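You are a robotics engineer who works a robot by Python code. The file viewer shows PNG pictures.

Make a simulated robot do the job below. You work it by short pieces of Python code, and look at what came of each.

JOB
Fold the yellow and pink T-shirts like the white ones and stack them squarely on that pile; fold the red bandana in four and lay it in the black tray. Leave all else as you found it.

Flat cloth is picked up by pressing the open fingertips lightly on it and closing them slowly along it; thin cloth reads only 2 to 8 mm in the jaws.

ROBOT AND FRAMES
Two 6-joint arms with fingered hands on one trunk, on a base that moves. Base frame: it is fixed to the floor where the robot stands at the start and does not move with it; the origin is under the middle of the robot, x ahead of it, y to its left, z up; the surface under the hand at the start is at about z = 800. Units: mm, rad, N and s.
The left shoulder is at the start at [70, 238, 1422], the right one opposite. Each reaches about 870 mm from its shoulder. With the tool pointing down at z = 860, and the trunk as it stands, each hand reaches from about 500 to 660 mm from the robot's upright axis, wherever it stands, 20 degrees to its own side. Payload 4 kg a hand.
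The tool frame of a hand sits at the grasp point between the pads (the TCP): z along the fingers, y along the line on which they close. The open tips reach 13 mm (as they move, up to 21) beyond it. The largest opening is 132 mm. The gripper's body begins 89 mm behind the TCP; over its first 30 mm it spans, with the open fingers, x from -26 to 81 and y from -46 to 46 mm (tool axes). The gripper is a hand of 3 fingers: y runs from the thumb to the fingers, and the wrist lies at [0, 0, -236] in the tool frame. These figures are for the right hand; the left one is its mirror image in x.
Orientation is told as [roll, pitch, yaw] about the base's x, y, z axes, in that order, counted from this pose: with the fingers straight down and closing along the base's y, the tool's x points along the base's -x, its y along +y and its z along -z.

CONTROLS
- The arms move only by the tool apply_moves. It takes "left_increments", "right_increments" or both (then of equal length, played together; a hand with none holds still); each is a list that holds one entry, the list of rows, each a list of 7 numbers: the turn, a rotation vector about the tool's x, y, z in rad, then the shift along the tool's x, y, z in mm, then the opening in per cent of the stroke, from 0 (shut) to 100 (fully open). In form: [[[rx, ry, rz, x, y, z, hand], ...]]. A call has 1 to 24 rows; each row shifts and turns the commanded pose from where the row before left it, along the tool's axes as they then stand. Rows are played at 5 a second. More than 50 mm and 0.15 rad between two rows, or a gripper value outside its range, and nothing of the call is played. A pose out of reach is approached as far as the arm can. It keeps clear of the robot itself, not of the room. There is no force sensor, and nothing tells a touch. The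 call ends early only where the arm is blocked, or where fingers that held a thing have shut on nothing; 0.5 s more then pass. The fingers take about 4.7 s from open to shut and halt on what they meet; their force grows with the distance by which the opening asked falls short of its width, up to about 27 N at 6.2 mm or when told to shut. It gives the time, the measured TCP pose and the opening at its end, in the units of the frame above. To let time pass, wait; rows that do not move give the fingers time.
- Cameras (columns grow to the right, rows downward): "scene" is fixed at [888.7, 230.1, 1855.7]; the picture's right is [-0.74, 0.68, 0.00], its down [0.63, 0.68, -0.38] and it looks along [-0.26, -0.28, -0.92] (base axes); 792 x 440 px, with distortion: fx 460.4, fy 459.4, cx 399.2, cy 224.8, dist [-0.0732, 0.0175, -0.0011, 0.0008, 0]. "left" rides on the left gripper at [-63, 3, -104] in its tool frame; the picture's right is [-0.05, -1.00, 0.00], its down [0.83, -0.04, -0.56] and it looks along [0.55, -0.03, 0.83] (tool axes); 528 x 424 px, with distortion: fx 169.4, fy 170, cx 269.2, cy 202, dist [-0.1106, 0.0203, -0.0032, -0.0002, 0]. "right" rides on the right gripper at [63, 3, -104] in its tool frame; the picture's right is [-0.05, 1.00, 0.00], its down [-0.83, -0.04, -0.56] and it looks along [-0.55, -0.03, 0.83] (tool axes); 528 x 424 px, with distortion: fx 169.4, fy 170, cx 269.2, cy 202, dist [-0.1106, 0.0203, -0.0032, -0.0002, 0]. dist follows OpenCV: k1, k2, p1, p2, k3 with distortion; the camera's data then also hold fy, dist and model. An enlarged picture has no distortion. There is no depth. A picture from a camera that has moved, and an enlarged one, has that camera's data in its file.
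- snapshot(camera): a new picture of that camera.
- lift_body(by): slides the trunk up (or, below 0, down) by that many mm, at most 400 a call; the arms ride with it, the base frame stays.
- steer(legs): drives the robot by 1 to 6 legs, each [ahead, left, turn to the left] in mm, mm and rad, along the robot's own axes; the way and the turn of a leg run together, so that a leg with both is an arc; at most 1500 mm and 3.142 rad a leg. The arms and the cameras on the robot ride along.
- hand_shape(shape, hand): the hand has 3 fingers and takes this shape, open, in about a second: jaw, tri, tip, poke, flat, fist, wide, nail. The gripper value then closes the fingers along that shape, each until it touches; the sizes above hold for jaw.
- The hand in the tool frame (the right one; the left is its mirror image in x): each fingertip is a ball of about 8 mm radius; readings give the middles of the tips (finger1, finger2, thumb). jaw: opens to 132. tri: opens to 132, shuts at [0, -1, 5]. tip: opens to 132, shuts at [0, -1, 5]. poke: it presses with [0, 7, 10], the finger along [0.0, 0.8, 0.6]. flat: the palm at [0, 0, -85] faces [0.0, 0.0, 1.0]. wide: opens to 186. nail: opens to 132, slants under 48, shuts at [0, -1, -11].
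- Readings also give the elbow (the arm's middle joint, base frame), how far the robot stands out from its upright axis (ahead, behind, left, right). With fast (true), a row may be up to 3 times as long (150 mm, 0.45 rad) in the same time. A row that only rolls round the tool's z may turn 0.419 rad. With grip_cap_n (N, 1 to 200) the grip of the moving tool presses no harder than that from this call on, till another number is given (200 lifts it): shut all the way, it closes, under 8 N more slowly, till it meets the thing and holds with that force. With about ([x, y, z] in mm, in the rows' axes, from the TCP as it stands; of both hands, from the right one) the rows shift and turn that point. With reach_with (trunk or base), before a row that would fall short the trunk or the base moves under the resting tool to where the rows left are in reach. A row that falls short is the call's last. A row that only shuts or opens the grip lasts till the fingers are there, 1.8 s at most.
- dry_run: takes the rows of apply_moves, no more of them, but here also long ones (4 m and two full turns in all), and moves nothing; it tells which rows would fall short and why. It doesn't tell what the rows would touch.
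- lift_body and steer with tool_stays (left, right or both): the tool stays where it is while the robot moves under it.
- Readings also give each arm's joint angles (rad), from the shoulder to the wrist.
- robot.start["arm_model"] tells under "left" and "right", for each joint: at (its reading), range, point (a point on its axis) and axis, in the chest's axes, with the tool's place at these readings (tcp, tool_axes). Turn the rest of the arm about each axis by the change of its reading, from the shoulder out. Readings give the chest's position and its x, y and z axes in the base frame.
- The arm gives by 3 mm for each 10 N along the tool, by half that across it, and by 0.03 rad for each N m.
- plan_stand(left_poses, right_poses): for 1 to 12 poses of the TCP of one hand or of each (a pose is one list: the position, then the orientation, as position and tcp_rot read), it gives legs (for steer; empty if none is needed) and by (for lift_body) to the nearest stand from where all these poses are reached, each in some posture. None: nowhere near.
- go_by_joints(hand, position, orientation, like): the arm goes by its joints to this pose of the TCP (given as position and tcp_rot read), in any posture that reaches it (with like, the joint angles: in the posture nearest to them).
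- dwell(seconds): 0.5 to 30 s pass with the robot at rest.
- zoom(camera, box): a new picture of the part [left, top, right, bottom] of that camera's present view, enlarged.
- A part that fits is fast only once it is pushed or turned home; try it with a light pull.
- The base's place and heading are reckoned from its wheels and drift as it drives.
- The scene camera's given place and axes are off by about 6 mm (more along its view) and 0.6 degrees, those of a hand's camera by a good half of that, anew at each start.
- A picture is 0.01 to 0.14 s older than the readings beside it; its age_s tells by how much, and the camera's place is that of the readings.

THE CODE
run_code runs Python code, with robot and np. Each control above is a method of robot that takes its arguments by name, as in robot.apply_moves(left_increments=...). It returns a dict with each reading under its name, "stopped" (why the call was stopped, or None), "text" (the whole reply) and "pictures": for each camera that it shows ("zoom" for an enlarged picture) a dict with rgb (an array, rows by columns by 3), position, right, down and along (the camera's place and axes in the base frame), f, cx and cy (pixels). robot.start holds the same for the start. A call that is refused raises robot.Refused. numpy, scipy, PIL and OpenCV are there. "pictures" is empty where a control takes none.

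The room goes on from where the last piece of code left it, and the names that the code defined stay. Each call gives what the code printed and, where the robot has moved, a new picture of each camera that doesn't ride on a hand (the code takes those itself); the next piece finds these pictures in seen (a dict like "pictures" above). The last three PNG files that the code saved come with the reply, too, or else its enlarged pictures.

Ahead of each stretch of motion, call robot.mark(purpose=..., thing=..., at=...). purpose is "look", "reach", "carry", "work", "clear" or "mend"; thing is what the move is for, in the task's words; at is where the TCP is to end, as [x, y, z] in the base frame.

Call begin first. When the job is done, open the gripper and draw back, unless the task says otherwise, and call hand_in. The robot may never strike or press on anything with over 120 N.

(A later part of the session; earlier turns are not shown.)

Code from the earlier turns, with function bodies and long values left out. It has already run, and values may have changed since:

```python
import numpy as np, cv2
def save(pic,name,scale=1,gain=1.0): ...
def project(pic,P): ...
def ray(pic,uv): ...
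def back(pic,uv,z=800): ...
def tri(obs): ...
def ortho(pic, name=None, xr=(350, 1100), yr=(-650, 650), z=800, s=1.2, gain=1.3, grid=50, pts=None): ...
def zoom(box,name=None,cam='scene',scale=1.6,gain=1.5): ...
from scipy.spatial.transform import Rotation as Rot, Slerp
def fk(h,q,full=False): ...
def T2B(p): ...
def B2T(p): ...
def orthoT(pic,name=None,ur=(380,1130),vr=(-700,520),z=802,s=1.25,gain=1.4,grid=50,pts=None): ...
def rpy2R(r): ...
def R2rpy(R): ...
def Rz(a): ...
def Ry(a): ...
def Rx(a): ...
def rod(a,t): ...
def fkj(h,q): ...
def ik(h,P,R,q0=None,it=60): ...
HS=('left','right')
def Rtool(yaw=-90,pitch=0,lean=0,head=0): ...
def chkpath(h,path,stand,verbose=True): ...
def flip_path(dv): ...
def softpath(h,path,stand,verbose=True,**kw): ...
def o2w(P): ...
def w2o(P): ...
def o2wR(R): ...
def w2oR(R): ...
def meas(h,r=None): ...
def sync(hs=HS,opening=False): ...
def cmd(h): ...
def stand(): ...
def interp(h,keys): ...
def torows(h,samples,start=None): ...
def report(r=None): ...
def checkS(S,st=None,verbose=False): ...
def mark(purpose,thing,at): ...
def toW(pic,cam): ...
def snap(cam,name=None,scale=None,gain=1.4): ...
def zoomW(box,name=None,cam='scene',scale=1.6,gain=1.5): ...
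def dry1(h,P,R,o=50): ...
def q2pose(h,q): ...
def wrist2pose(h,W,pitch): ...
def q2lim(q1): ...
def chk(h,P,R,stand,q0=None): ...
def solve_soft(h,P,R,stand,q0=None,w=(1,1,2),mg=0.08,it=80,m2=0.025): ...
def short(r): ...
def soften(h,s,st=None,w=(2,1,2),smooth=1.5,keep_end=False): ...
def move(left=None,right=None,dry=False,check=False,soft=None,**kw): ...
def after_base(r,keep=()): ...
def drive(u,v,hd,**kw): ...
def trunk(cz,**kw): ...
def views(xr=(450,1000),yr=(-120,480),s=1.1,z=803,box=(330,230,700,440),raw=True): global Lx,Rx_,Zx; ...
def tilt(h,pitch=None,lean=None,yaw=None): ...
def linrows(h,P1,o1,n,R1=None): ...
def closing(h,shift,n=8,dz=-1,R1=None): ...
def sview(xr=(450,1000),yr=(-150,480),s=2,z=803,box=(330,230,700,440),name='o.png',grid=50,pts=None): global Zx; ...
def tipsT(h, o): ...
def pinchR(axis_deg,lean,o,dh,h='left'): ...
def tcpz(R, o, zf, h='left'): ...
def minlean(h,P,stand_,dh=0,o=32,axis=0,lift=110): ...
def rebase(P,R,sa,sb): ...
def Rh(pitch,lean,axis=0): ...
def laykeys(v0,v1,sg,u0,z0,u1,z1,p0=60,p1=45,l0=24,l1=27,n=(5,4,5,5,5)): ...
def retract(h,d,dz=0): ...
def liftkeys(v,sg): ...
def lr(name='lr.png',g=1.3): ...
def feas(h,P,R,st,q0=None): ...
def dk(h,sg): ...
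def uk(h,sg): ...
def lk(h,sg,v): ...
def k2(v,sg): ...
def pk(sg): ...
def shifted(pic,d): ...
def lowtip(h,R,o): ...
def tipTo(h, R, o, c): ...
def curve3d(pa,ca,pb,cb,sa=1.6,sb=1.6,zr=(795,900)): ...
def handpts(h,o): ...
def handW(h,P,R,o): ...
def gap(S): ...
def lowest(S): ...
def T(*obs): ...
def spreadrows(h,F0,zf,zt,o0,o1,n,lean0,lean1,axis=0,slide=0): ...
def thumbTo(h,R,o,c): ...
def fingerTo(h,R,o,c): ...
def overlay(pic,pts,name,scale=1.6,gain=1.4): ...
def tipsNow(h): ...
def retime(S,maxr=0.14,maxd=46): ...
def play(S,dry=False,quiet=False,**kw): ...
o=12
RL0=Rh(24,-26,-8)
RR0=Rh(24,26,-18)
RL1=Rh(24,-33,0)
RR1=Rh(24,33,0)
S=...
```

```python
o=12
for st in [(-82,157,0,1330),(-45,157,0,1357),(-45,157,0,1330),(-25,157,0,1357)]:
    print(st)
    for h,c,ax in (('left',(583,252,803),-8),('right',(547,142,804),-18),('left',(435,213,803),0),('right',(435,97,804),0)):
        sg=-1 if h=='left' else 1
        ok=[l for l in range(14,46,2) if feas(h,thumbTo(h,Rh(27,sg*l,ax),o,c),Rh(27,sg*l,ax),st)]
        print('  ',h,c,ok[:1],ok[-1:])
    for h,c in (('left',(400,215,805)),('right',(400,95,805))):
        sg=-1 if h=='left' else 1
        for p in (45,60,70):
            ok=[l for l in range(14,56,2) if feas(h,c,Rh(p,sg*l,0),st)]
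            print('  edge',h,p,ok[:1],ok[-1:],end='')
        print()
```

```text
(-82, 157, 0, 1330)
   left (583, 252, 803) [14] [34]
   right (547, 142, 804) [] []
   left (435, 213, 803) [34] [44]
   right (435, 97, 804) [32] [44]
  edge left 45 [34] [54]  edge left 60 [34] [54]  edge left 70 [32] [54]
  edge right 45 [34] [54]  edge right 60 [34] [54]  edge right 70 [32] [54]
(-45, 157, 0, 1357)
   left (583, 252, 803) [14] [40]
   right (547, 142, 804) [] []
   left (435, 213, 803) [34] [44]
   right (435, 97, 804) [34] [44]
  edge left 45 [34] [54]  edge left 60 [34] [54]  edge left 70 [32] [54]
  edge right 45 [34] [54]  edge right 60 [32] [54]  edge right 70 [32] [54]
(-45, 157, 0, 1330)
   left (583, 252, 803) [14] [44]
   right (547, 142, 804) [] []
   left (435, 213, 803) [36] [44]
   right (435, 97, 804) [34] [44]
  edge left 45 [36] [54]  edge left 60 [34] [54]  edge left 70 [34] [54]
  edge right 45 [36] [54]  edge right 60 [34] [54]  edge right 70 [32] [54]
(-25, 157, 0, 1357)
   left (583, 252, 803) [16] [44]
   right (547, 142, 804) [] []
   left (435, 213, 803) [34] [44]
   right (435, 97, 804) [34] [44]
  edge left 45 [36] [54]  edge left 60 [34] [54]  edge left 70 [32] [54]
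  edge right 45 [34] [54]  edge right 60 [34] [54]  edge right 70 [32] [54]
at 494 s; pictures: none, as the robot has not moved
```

```python
o=12
for st in [(-45,157,0,1357),(-45,170,0,1357),(-45,180,0,1357),(-45,190,0,1357)]:
    print(st)
    for h,c in (('left',(583,252,803)),('right',(547,142,804)),('left',(435,213,803)),('right',(435,97,804))):
        sg=-1 if h=='left' else 1
        print('  ',h,c,end=' ')
        for ax in (-18,-8,0,10,20):
            ok=[l for l in range(14,50,2) if feas(h,thumbTo(h,Rh(27,sg*l,ax),o,c),Rh(27,sg*l,ax),st)]
            print(ax,(ok[0],ok[-1]) if ok else None,end='; ')
        print()
```

```text
(-45, 157, 0, 1357)
   left (583, 252, 803) -18 (14, 32); -8 (14, 40); 0 (16, 46); 10 (22, 48); 20 (28, 48); 
   right (547, 142, 804) -18 None; -8 (44, 48); 0 (38, 48); 10 (32, 48); 20 (28, 40); 
   left (435, 213, 803) -18 (28, 48); -8 (30, 48); 0 (34, 48); 10 (38, 48); 20 (44, 48); 
   right (435, 97, 804) -18 (42, 48); -8 (36, 48); 0 (34, 48); 10 (30, 48); 20 (26, 48); 
(-45, 170, 0, 1357)
   left (583, 252, 803) -18 (14, 32); -8 (14, 40); 0 (20, 46); 10 (24, 48); 20 (32, 48); 
   right (547, 142, 804) -18 (46, 48); -8 (40, 48); 0 (36, 48); 10 (30, 48); 20 (24, 40); 
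   left (435, 213, 803) -18 (30, 48); -8 (34, 48); 0 (38, 48); 10 (42, 48); 20 (48, 48); 
   right (435, 97, 804) -18 (38, 48); -8 (34, 48); 0 (30, 48); 10 (26, 48); 20 (22, 48); 
(-45, 180, 0, 1357)
   left (583, 252, 803) -18 (14, 32); -8 (16, 40); 0 (22, 46); 10 (28, 48); 20 (34, 48); 
   right (547, 142, 804) -18 (44, 48); -8 (38, 48); 0 (34, 48); 10 (28, 48); 20 (24, 40); 
   left (435, 213, 803) -18 (34, 48); -8 (36, 48); 0 (40, 48); 10 (44, 48); 20 None; 
   right (435, 97, 804) -18 (36, 48); -8 (32, 48); 0 (28, 48); 10 (24, 48); 20 (20, 48); 
(-45, 190, 0, 1357)
   left (583, 252, 803) -18 (14, 32); -8 (18, 40); 0 (24, 46); 10 (30, 48); 20 (36, 48); 
   right (547, 142, 804) -18 (40, 48); -8 (34, 48); 0 (32, 48); 10 (26, 48); 20 (22, 40); 
   left (435, 213, 803) -18 (36, 48); -8 (40, 48); 0 (42, 48); 10 (48, 48); 20 None; 
   right (435, 97, 804) -18 (34, 48); -8 (28, 48); 0 (26, 48); 10 (22, 48); 20 (18, 48);
at 494 s; pictures: none, as the robot has not moved
```

```python
o=12
RL0=Rh(28,-27,-8); RR0=Rh(30,37,4)
PL=thumbTo('left',RL0,o,(583,252,804)); PR=thumbTo('right',RR0,o,(547,142,806))
mark('reach','yellow T-shirt',PL)
drive(-45,163,0)
S=move(left=[(6,thumbTo('left',RL0,o,(578,250,845)),RL0,o/1.32),(4,PL,RL0,None)],
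       right=[(6,thumbTo('right',RR0,o,(545,135,850)),RR0,o/1.32),(4,PR,RR0,None)],soft=True,check=True)
print(gap(S),lowest(S))
play(S)
for h in HS: print(np.round(tipsNow(h)-[0,0,8],1).tolist())
views(xr=(380,960),yr=(-100,420),s=1.2,z=806,box=(330,200,720,440))
```

```text
l [555.8 230.5 884.8] err [0. 0. 0.] rot [0. 0. 0.] open 38.1 tips [[-11.6, 26.5, 5.6], [12.0, 28.9, 5.2], [0.5, -28.5, 5.4]]
r [557.   80.  889.5] err [0. 0. 0.] rot [0. 0. 0.] open 38.9 tips [[12.7, 27.9, 4.2], [-11.3, 28.7, 4.7], [0.4, -28.9, 3.9]]
stand [ -40.2  165.7    0.1 1357. ] t 495.5 stopped None
left rows 10 max step 12.9 0.316 max dq 0.33 margin (np.float64(0.03), 0, [0.47, -0.15, 0.0, 1.2, 0.29, -1.45, 0.92])
right rows 10 max step 13.9 0.308 max dq 0.33 margin (np.float64(0.02), 1, [0.36, -0.14, 0.0, 1.33, 0.34, -1.37, 0.63])
[89, 94, 98, 92, 82, 79, 78, 77, 76, 75] {'left': [860, 861, 861, 855, 849, 844, 835, 822, 810, 803], 'right': [866, 866, 866, 860, 854, 849, 840, 826, 813, 805]}
l [594. 252. 823.] err [-0.6 -0.   1.3] rot [ 0. -0. -0.] open 11.3 tips [[-11.9, 14.2, 6.2], [11.6, 13.9, 5.1], [0.1, -14.2, 3.9]]
r [557.4 140.5 824.7] err [-1.  -0.1  0.9] rot [ 0.01 -0.    0.  ] open 11.9 tips [[11.8, 14.6, 5.1], [-12.0, 13.7, 5.3], [0.7, -15.2, 3.3]]
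stand [ -40.5  165.6    0.1 1357.1] t 500.5 stopped None
[[604.6, 237.0, 821.5], [611.8, 257.6, 812.9], [583.0, 251.9, 805.2]]
[[567.6, 153.7, 826.7], [575.4, 135.4, 813.6], [545.2, 142.3, 807.2]]
at 500 s; pictures: scene, l.png, z1.png, o.png
```

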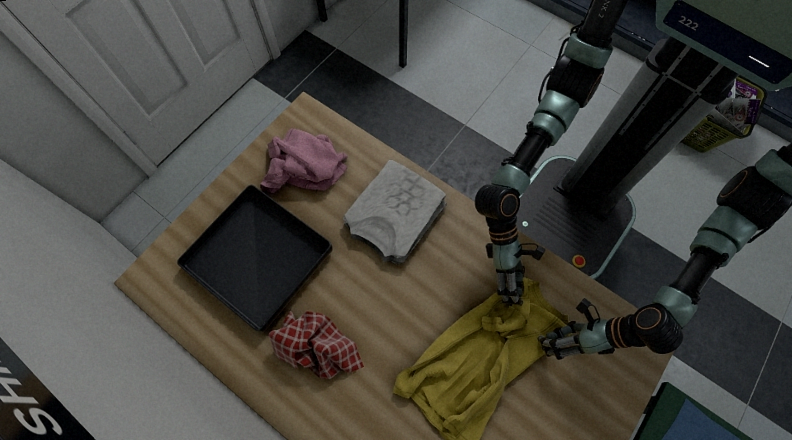

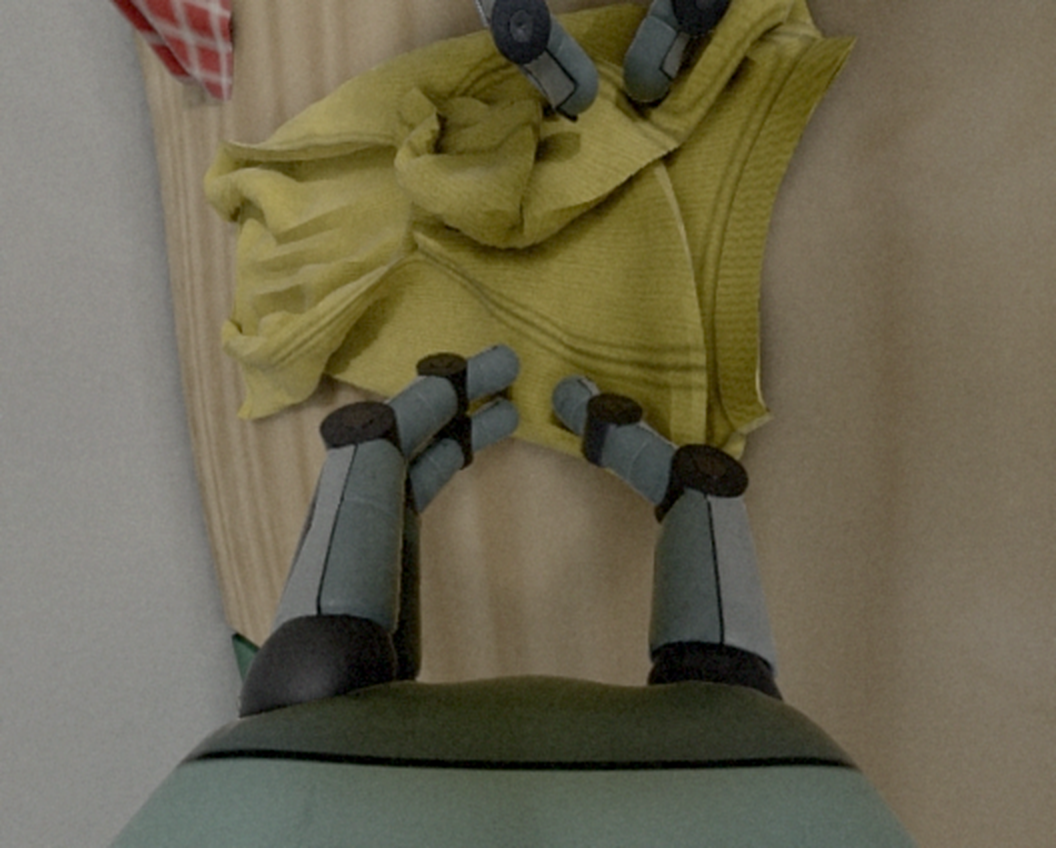

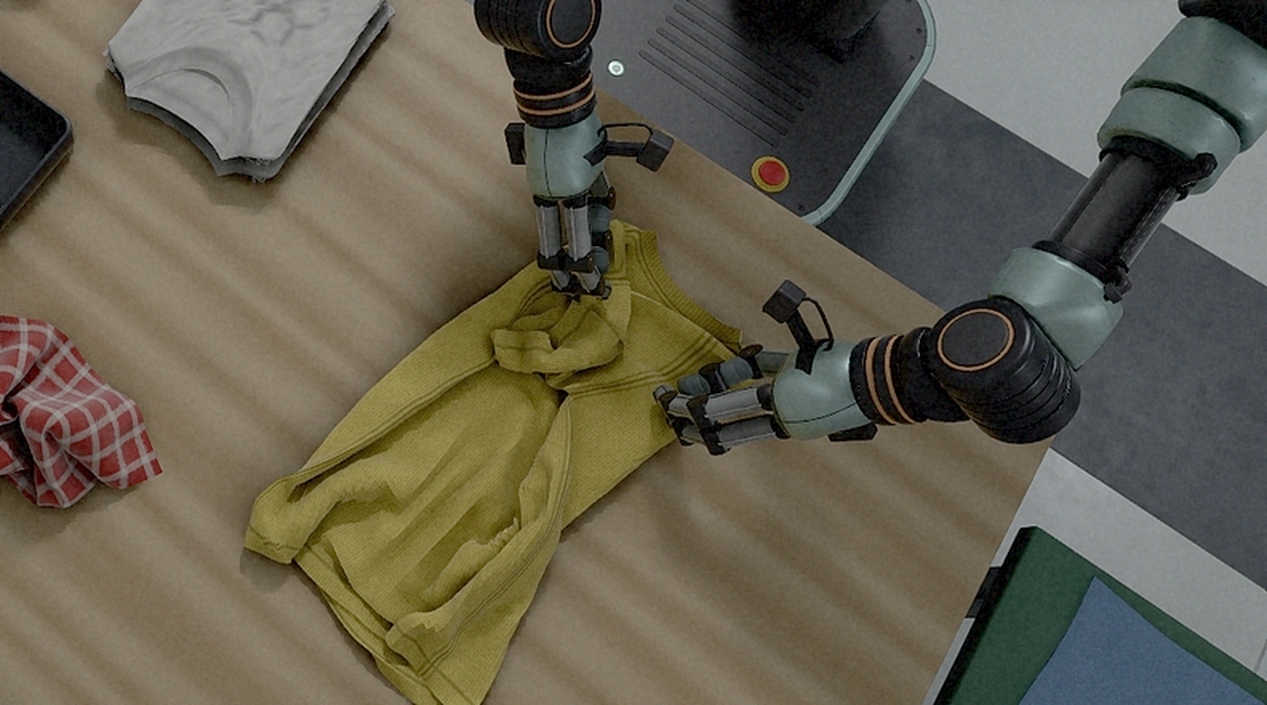

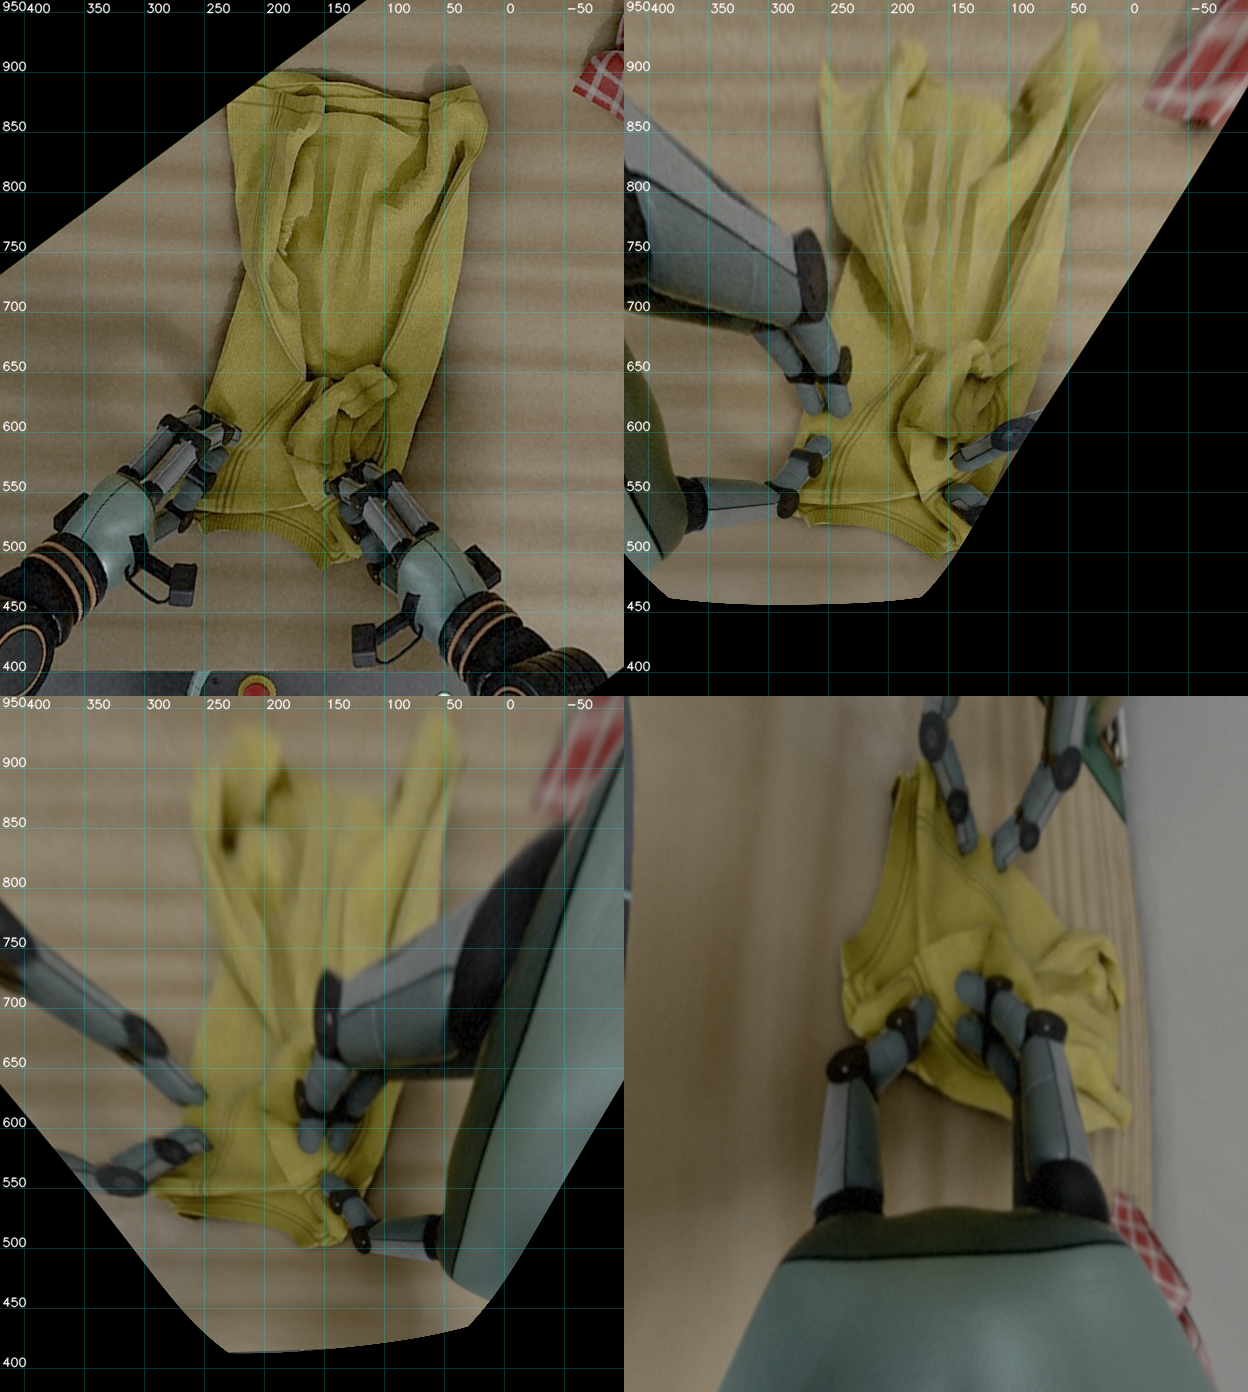

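```python
o=12
RL1=Rh(30,-35,-6); RR1=Rh(30,34,4)
mid=lambda A,B,t: Slerp([0,1],Rot.from_matrix([A,B]))(t).as_matrix()
RLm=mid(RL0,RL1,.5); RRm=mid(RR0,RR1,.5)
S=move(left=[(2,thumbTo('left',RL0,o,(579,250,803)),RL0,None),(5,thumbTo('left',RLm,o,(520,223,803)),RLm,None),(6,thumbTo('left',RL1,o,(437,215,803)),RL1,None)],
       right=[(2,thumbTo('right',RR0,o,(545,139,804.5)),RR0,None),(5,thumbTo('right',RRm,o,(509,107.5,804.5)),RRm,None),(6,thumbTo('right',RR1,o,(437,99,804.5)),RR1,None)],soft=True,check=True)
print(gap(S),lowest(S))
mark('work','yellow T-shirt',S['left'][-1][0])
play(S)
for h in HS: print(np.round(tipsNow(h)-[0,0,8],1).tolist())
views(xr=(320,900),yr=(-100,420),s=1.2,z=806,box=(330,170,720,410))
```

```text
left rows 13 max step 17.0 0.017 max dq 0.07 margin (np.float64(0.04), 10, [0.04, -0.12, 0.0, 1.46, 0.6, -1.16, -0.44])
right rows 13 max step 15.1 0.007 max dq 0.06 margin (np.float64(0.04), 0, [0.36, -0.12, 0.0, 1.03, 0.66, -1.03, -0.47])
[75, 75, 75, 75, 75, 74, 74, 74, 74, 75, 75, 75, 75] {'left': [803, 802, 802, 802, 802, 802, 802, 802, 802, 802, 802, 802, 802], 'right': [804, 804, 804, 804, 804, 804, 804, 804, 804, 804, 804, 804, 804]}
l [448.2 215.3 823.3] err [-0.2 -0.5  2.4] rot [ 0. -0.  0.] open 11.6 tips [[-11.9, 14.2, 6.2], [11.6, 13.9, 5.1], [-0.1, -15.2, 4.0]]
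r [447.2  97.4 823.8] err [-1.2 -0.3  1.4] rot [ 0.  0. -0.] open 11.9 tips [[11.8, 14.6, 5.1], [-11.8, 14.3, 6.8], [0.7, -15.2, 3.3]]
stand [ -40.5  165.6    0.1 1357.1] t 503.6 stopped None
[[458.2, 201.0, 824.0], [466.2, 220.1, 812.9], [436.5, 214.1, 804.9]]
[[457.8, 110.8, 825.2], [466.1, 92.7, 812.3], [435.1, 99.1, 806.2]]
at 504 s; pictures: scene, l.png, z1.png, o.png
```

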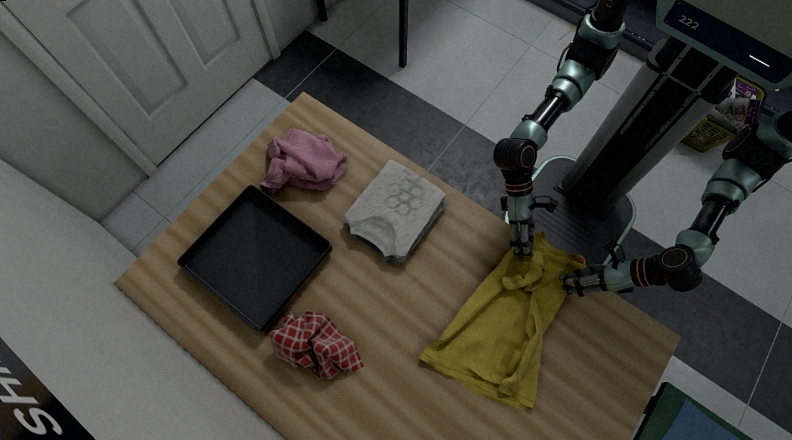

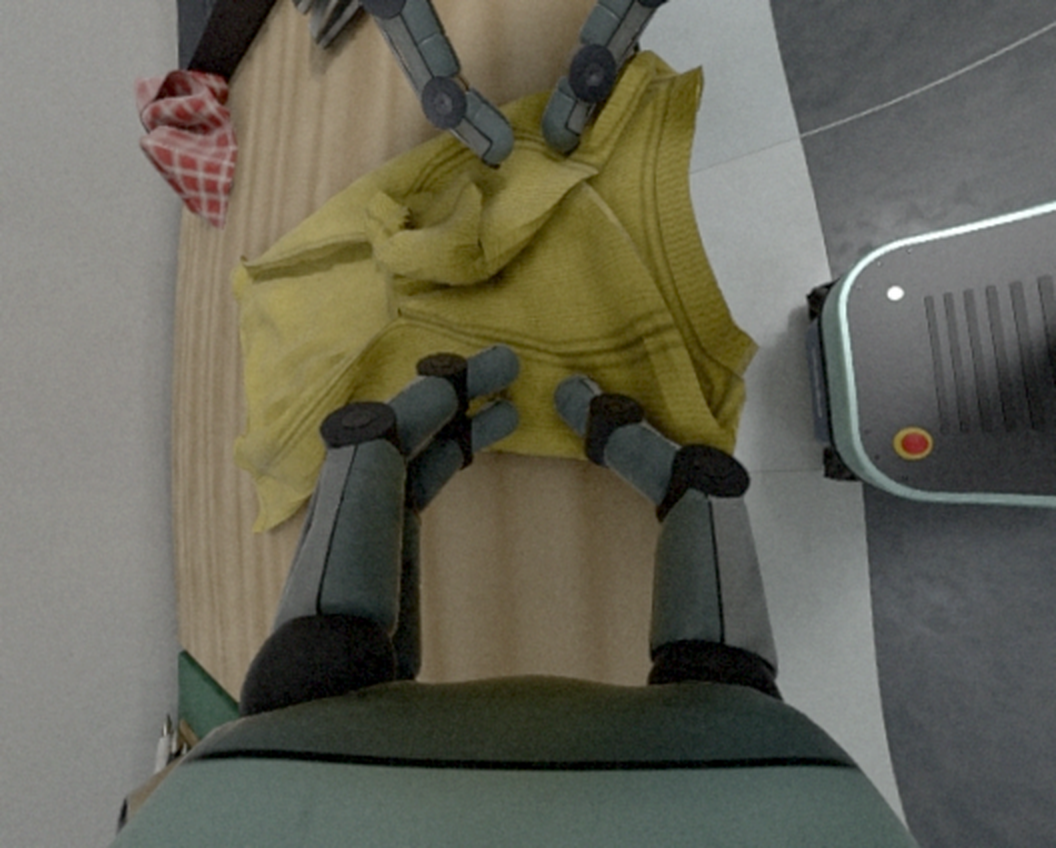

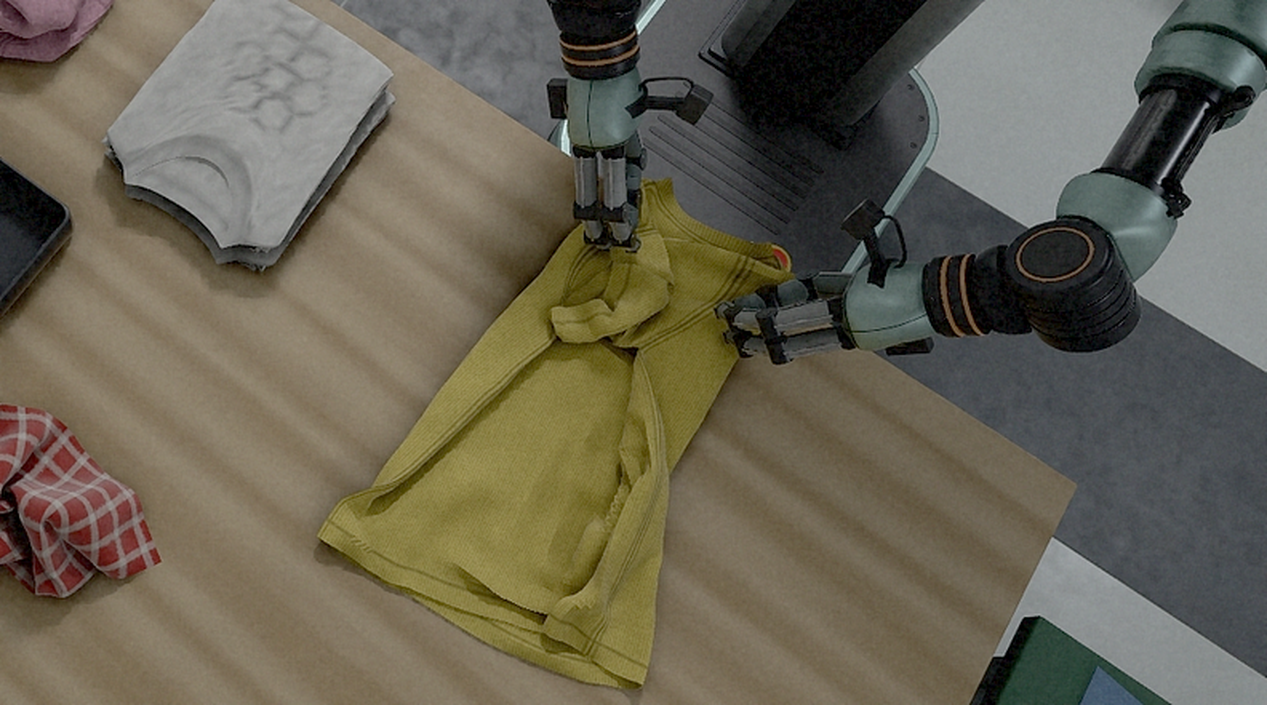

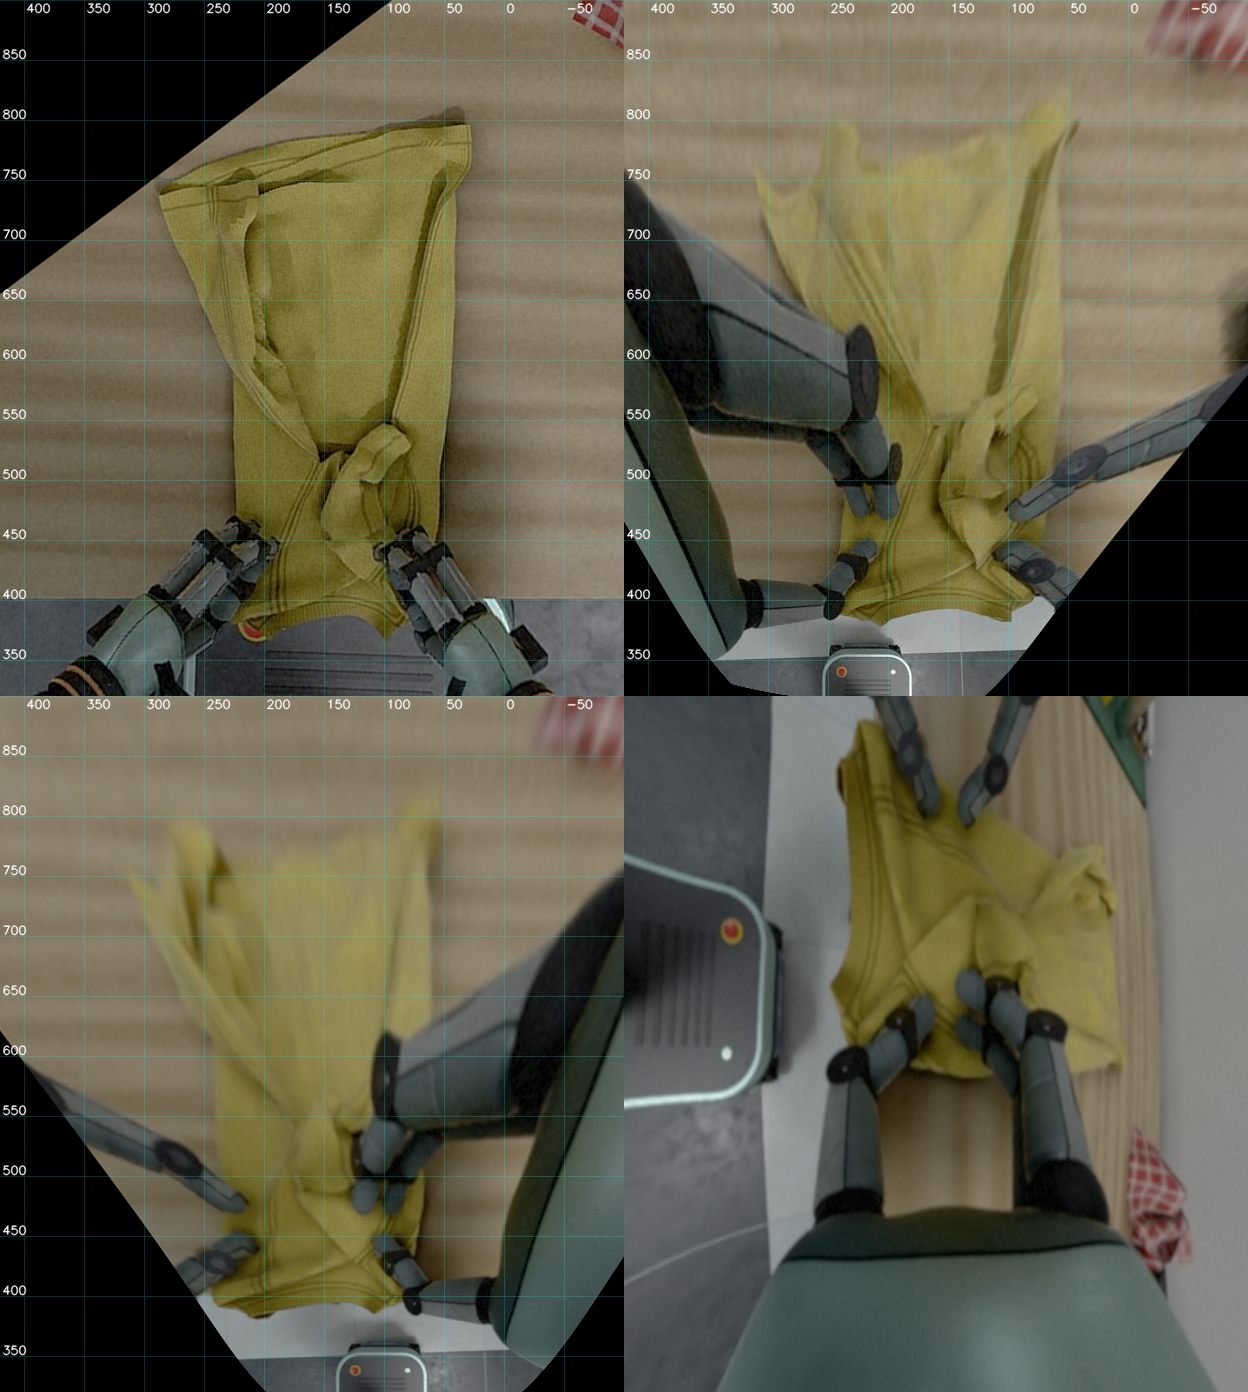

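```python
Zh=zoomW((410,280,590,420),'z1.png')
Lz=zoomW((80,90,260,290),'z2.png',cam='left')
Rz_=zoomW((300,90,460,390),'z3.png',cam='right')
print(np.round([robot.start['arm_model']['left'][k] for k in []]))
am=robot.start['arm_model']['left']; print(am if not isinstance(am,dict) else {k:(v if k!='joints' else [(j['range']) for j in v]) for k,v in am.items()})
```

```text
[]
{'at': [0.46757, 0.08639, 0.0, 1.51879, 0.08517, -1.98584, 1.56591], 'range': [[-1.15192, 2.96706], [-0.40143, 2.56563], [0.0, 0.0], [0.03491, 2.51327], [-2.86234, 2.86234], [-2.00713, 2.00713], [-3.00197, 3.00197]], 'point': [[65.9, 167.5, 0.7], [65.9, 237.3, 0.7], [109.3, 245.6, -84.7], [237.3, 265.0, -270.4], [341.6, 268.0, -256.6], [537.6, 269.0, -169.4], [537.8, 269.0, -224.4]], 'axis': [[0.0, -1.0, -0.0003], [0.8914, -0.0001, 0.4533], [0.0, 0.0, 0.0], [0.0391, -0.9962, -0.0773], [-0.9136, -0.0044, -0.4065], [0.0046, -1.0, 0.0004], [-0.0036, 0.0004, 1.0]], 'slides': [False, False, False, False, False, False, False], 'tcp': [538.4, 268.9, -405.7], 'tool_axes': [[-1.0, 0.0003, -0.0036], [0.0003, 1.0, -0.0004], [0.0036, -0.0004, -1.0]]}
at 504 s; pictures: z1.png, z2.png, z3.png
```

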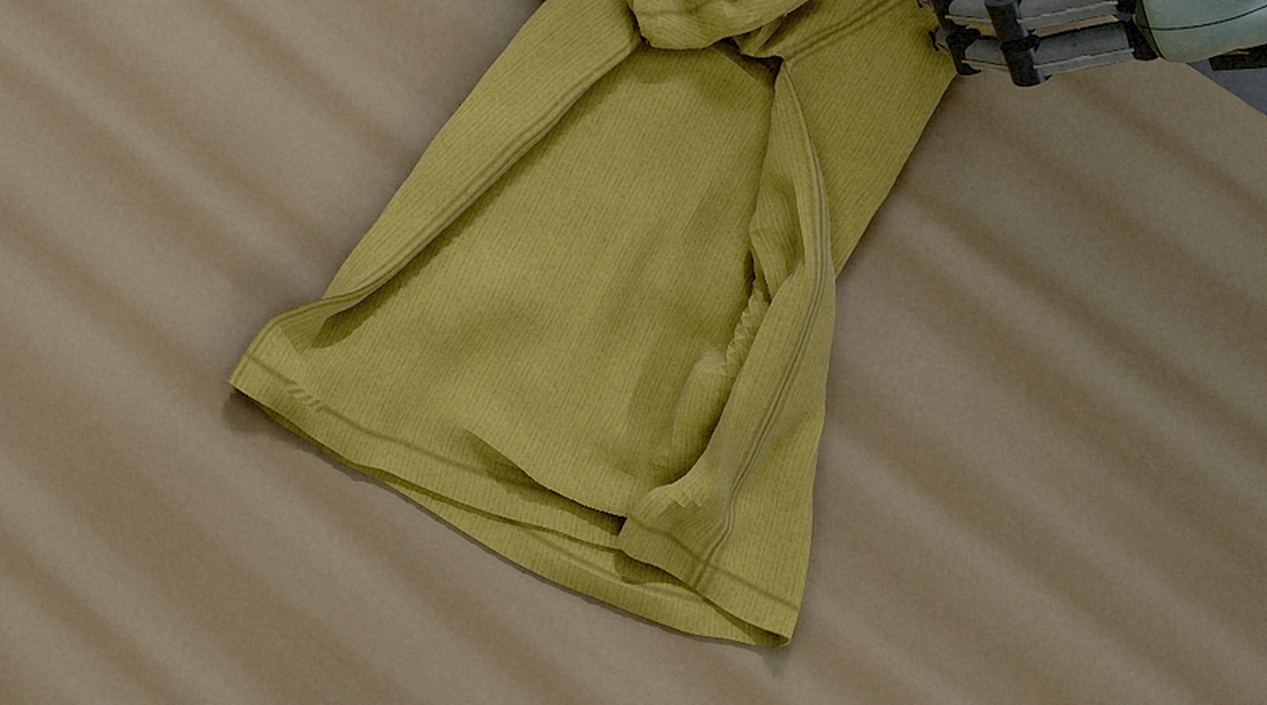

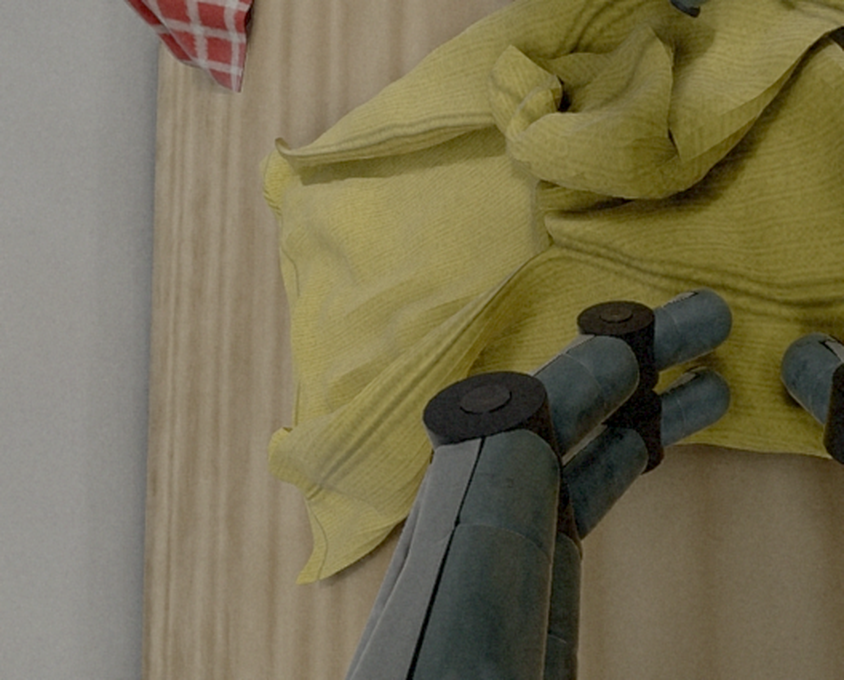

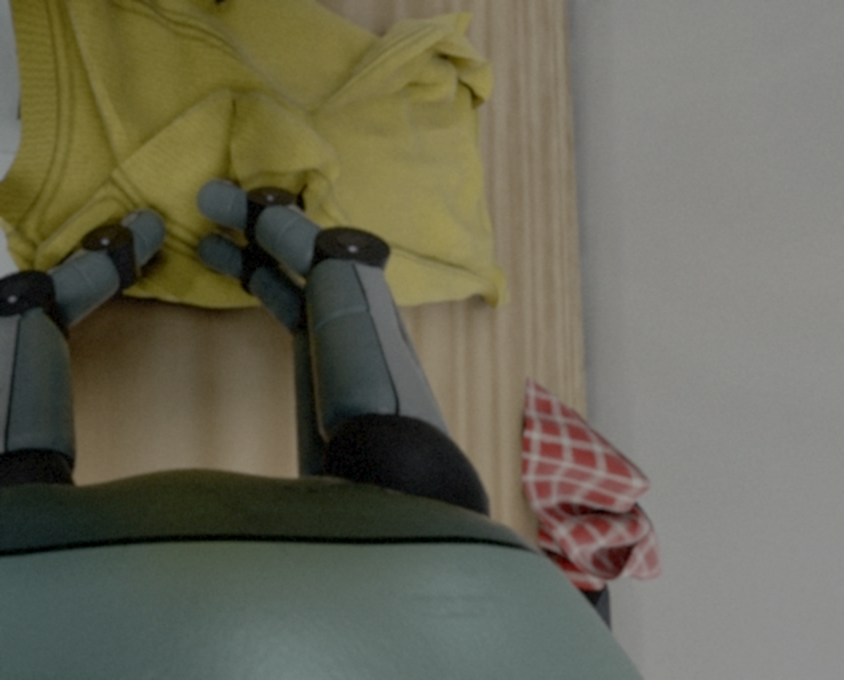

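```python
import linecache
ks=list(linecache.cache.keys()); print(len(ks), ks[-5:], ks[:5])
```

```text
208 ['code202', 'code203', 'code204', 'code205', 'code206'] ['code0', 'code1', 'code2', 'code3', 'code4']
at 504 s; pictures: none, as the robot has not moved
```

```python
def scan(h,P,st,axis,pitches=range(-30,31,5),leans=range(-30,31,5)):
    best=[]
    for p in pitches:
        for l in leans:
            if feas(h,P,Rh(p,l,axis),st): best.append((p*p+l*l*0.5,p,l))
    best.sort(); return [(b[1],b[2]) for b in best[:3]]
for st in [(230,160,-18,1357),(230,160,-22,1357)]:
    print(st,scan('left',(722,222,822),st,95),scan('left',(725,155,825),st,95))
for st in [(230,160,16,1357),(230,160,20,1357)]:
    print(st,scan('right',(775,45,818),st,-85),scan('right',(765,155,825),st,-85))
# lay-away on the pile: how far back can the hands pitch?
for cz in (1357,1420,1480):
  for x in (420,470,520):
    out=[]
    for lean in (35,45,55,65):
        ok=[p for p in range(0,-91,-10) if feas('left',(x,60,850),Rh(p,-lean,0),(0,0,0,cz))]
        out.append((lean,min(ok) if ok else None))
    print(cz,x,out)
```

```text
(230, 160, -18, 1357) [(0, 0), (0, -5), (0, 5)] [(-5, 10), (-10, 5), (0, 15)]
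(230, 160, -22, 1357) [(0, 0), (0, -5), (0, 5)] [(0, 5), (-5, 0), (-5, 5)]
(230, 160, 16, 1357) [] []
(230, 160, 20, 1357) [] []
1357 420 [(35, -50), (45, -50), (55, -50), (65, -60)]
1357 470 [(35, -30), (45, -40), (55, -40), (65, -40)]
1357 520 [(35, -20), (45, -20), (55, -20), (65, -10)]
1420 420 [(35, -30), (45, -30), (55, -30), (65, -30)]
1420 470 [(35, -20), (45, -20), (55, -20), (65, -10)]
1420 520 [(35, -10), (45, -10), (55, 0), (65, None)]
1480 420 [(35, -20), (45, -20), (55, -10), (65, None)]
1480 470 [(35, -10), (45, -10), (55, None), (65, None)]
1480 520 [(35, 0), (45, None), (55, None), (65, None)]
at 504 s; pictures: none, as the robot has not moved
```

```python
for st in [(230,160,16,1357),(230,160,10,1357),(230,200,5,1357)]:
  for ax in (-85,-75,-65,95):
    for P in ((775,45,818),(765,155,825)):
        q,e,mg=chk('right',np.array(P,float),Rh(0,0,ax),st); print(st,ax,P,np.round(q,2),round(e,1),np.round(mg,2))
```

```text
(230, 160, 16, 1357) -85 (775, 45, 818) [ 0.24  0.06  0.    1.42  0.06 -1.67 -4.53] 0.0 [ 1.39  0.22  9.    1.09  2.81  0.34 -1.53]
(230, 160, 16, 1357) -85 (765, 155, 825) [ 0.32 -0.2   0.    1.31 -0.19 -1.64 -4.47] 0.0 [ 1.47 -0.04  9.    1.2   2.67  0.37 -1.47]
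(230, 160, 16, 1357) -75 (775, 45, 818) [ 0.24  0.06  0.    1.42  0.06 -1.67 -4.7 ] 0.0 [ 1.39  0.22  9.    1.09  2.81  0.34 -1.7 ]
(230, 160, 16, 1357) -75 (765, 155, 825) [ 0.32 -0.2   0.    1.31 -0.19 -1.64 -4.64] 0.0 [ 1.47 -0.04  9.    1.2   2.67  0.37 -1.64]
(230, 160, 16, 1357) -65 (775, 45, 818) [ 0.24  0.06  0.    1.42  0.06 -1.67  1.4 ] 0.0 [1.39 0.22 9.   1.09 2.81 0.34 1.6 ]
(230, 160, 16, 1357) -65 (765, 155, 825) [ 0.32 -0.2   0.    1.31 -0.19 -1.64  1.46] 0.0 [ 1.47 -0.04  9.    1.2   2.67  0.37  1.54]
(230, 160, 16, 1357) 95 (775, 45, 818) [ 0.24  0.06  0.    1.42  0.06 -1.67 -1.39] 0.0 [1.39 0.22 9.   1.09 2.81 0.34 1.61]
(230, 160, 16, 1357) 95 (765, 155, 825) [ 0.32 -0.2   0.    1.31 -0.19 -1.64 -1.33] 0.0 [ 1.47 -0.04  9.    1.2   2.67  0.37  1.67]
(230, 160, 10, 1357) -85 (775, 45, 818) [ 0.32 -0.07  0.    1.3  -0.07 -1.63 -4.61] 0.0 [ 1.48  0.09  9.    1.21  2.8   0.37 -1.6 ]
(230, 160, 10, 1357) -85 (765, 155, 825) [ 0.39 -0.3   0.    1.18 -0.28 -1.58 -4.51] 0.0 [ 1.54 -0.14  9.    1.14  2.58  0.42 -1.51]
(230, 160, 10, 1357) -75 (775, 45, 818) [ 0.32 -0.07  0.    1.3  -0.07 -1.63  1.5 ] 0.0 [1.48 0.09 9.   1.21 2.8  0.37 1.5 ]
(230, 160, 10, 1357) -75 (765, 155, 825) [ 0.39 -0.3   0.    1.18 -0.28 -1.58  1.6 ] 0.0 [ 1.54 -0.14  9.    1.14  2.58  0.42  1.4 ]
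(230, 160, 10, 1357) -65 (775, 45, 818) [ 0.32 -0.07  0.    1.3  -0.07 -1.63  1.33] 0.0 [1.48 0.09 9.   1.21 2.8  0.37 1.67]
(230, 160, 10, 1357) -65 (765, 155, 825) [ 0.39 -0.3   0.    1.18 -0.28 -1.58  1.42] 0.0 [ 1.54 -0.14  9.    1.14  2.58  0.42  1.58]
(230, 160, 10, 1357) 95 (775, 45, 818) [ 0.32 -0.07  0.    1.3  -0.07 -1.63 -1.47] 0.0 [1.48 0.09 9.   1.21 2.8  0.37 1.54]
(230, 160, 10, 1357) 95 (765, 155, 825) [ 0.39 -0.3   0.    1.18 -0.28 -1.58 -1.37] 0.0 [ 1.54 -0.14  9.    1.14  2.58  0.42  1.63]
(230, 200, 5, 1357) -85 (775, 45, 818) [ 0.37 -0.08  0.    1.24 -0.07 -1.61  1.6 ] 0.0 [1.52 0.08 9.   1.2  2.79 0.39 1.41]
(230, 200, 5, 1357) -85 (765, 155, 825) [ 0.4  -0.31  0.    1.15 -0.29 -1.57  1.7 ] 0.0 [ 1.56 -0.14  9.    1.11  2.58  0.43  1.3 ]
(230, 200, 5, 1357) -75 (775, 45, 818) [ 0.37 -0.08  0.    1.24 -0.07 -1.61  1.42] 0.0 [1.52 0.08 9.   1.2  2.79 0.39 1.58]
(230, 200, 5, 1357) -75 (765, 155, 825) [ 0.4  -0.31  0.    1.15 -0.29 -1.57  1.52] 0.0 [ 1.56 -0.14  9.    1.11  2.58  0.43  1.48]
(230, 200, 5, 1357) -65 (775, 45, 818) [ 0.37 -0.08  0.    1.24 -0.07 -1.61  1.25] 0.0 [1.52 0.08 9.   1.2  2.79 0.39 1.75]
(230, 200, 5, 1357) -65 (765, 155, 825) [ 0.4  -0.31  0.    1.15 -0.29 -1.57  1.35] 0.0 [ 1.56 -0.14  9.    1.11  2.58  0.43  1.65]
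(230, 200, 5, 1357) 95 (775, 45, 818) [ 0.37 -0.08  0.    1.24 -0.07 -1.61 -1.54] 0.0 [1.52 0.08 9.   1.2  2.79 0.39 1.46]
(230, 200, 5, 1357) 95 (765, 155, 825) [ 0.4  -0.31  0.    1.15 -0.29 -1.57 -1.44] 0.0 [ 1.56 -0.14  9.    1.11  2.58  0.43  1.56]
at 504 s; pictures: none, as the robot has not moved
```

```python
_chk=chk
def chk(h,P,R,stand,q0=None):
    q,e,mg=_chk(h,P,R,stand,q0)
    if abs(q[6])>np.pi and q0 is None:
        q=q.copy(); q[6]=(q[6]+np.pi)%(2*np.pi)-np.pi; mg[6]=3.002-abs(q[6])
    return q,e,mg
def via(P,R,stB,stA=None):
    """pose to take at stand A so that it is (P,R) after driving to stand B"""
    stA=stA or stand(); A=Rz(np.radians(stA[2]-stB[2]))
    return A@(np.array(P,float)-[stB[0],stB[1],0])+[stA[0],stA[1],0],A@R
stB=(230,160,-22,1357)
PLh,RLh=via((712,228,880),Rh(0,0,95),stB)
PRh,RRh=via((775,45,890),Rh(0,0,-85),(230,160,20,1357))
print(PLh,PRh)
PL,RL=cmd('left'); PR,RR=cmd('right')
S=move(left=[(3,PL+[-2,8,34],None,10),(12,PLh,RLh,50/1.32)],right=[(3,PR+[-2,-8,38],None,10),(12,PRh,RRh,30/1.32)],soft=True,check=True)
print(gap(S),lowest(S))
mark('reach','yellow T-shirt hem flap',(712,228,880))
play(S)
drive(230,160,-22)
views(xr=(350,880),yr=(-60,400),s=1.3,z=806,box=(370,200,660,440))
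```

```text
[380.41 410.09 880.  ] [ 432.85 -127.88  890.  ]
left rows 15 max step 22.4 0.32 max dq 0.31 margin (np.float64(0.01), 9, [-0.16, -0.15, 0.0, 1.99, 0.02, -1.47, 1.09])
right rows 15 max step 24.8 0.283 max dq 0.28 margin (np.float64(0.07), 0, [-0.05, -0.09, 0.0, 1.6, 0.6, -1.18, -0.38])
[78, 84, 91, 105, 132, 166, 191, 224, 264, 285, 313, 345, 377, 400, 416] {'left': [812, 826, 836, 839, 843, 846, 850, 854, 857, 858, 859, 861, 864, 866, 867], 'right': [815, 831, 841, 846, 850, 854, 858, 862, 866, 868, 870, 872, 874, 876, 877]}
l [379.9 408.5 880.6] err [-0.5 -1.6  0.6] rot [ 0.   -0.01 -0.  ] open 50.5 tips [[-11.7, 32.9, 4.9], [11.3, 33.2, 4.7], [0.1, -34.5, 4.0]]
r [ 431.6 -127.7  890.1] err [-1.3  0.2  0.1] rot [-0. -0.  0.] open 28.9 tips [[12.0, 23.3, 4.6], [-12.2, 21.6, 5.8], [0.1, -23.1, 3.9]]
stand [ -40.5  165.6    0.1 1357.1] t 511.4 stopped None
l [715.1 225.2 881.9] err [0. 0. 0.] rot [0. 0. 0.] open 50.5 tips [[-11.7, 32.9, 4.9], [11.3, 33.2, 4.7], [0.1, -34.5, 4.0]]
r [ 562.7 -292.4  891.4] err [0. 0. 0.] rot [0. 0. 0.] open 28.9 tips [[12.0, 23.3, 4.6], [-12.2, 21.6, 5.8], [0.1, -23.1, 3.9]]
stand [ 237.7  156.7  -21.9 1357.1] t 513.5 stopped None
at 514 s; pictures: scene, l.png, z1.png, o.png
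```

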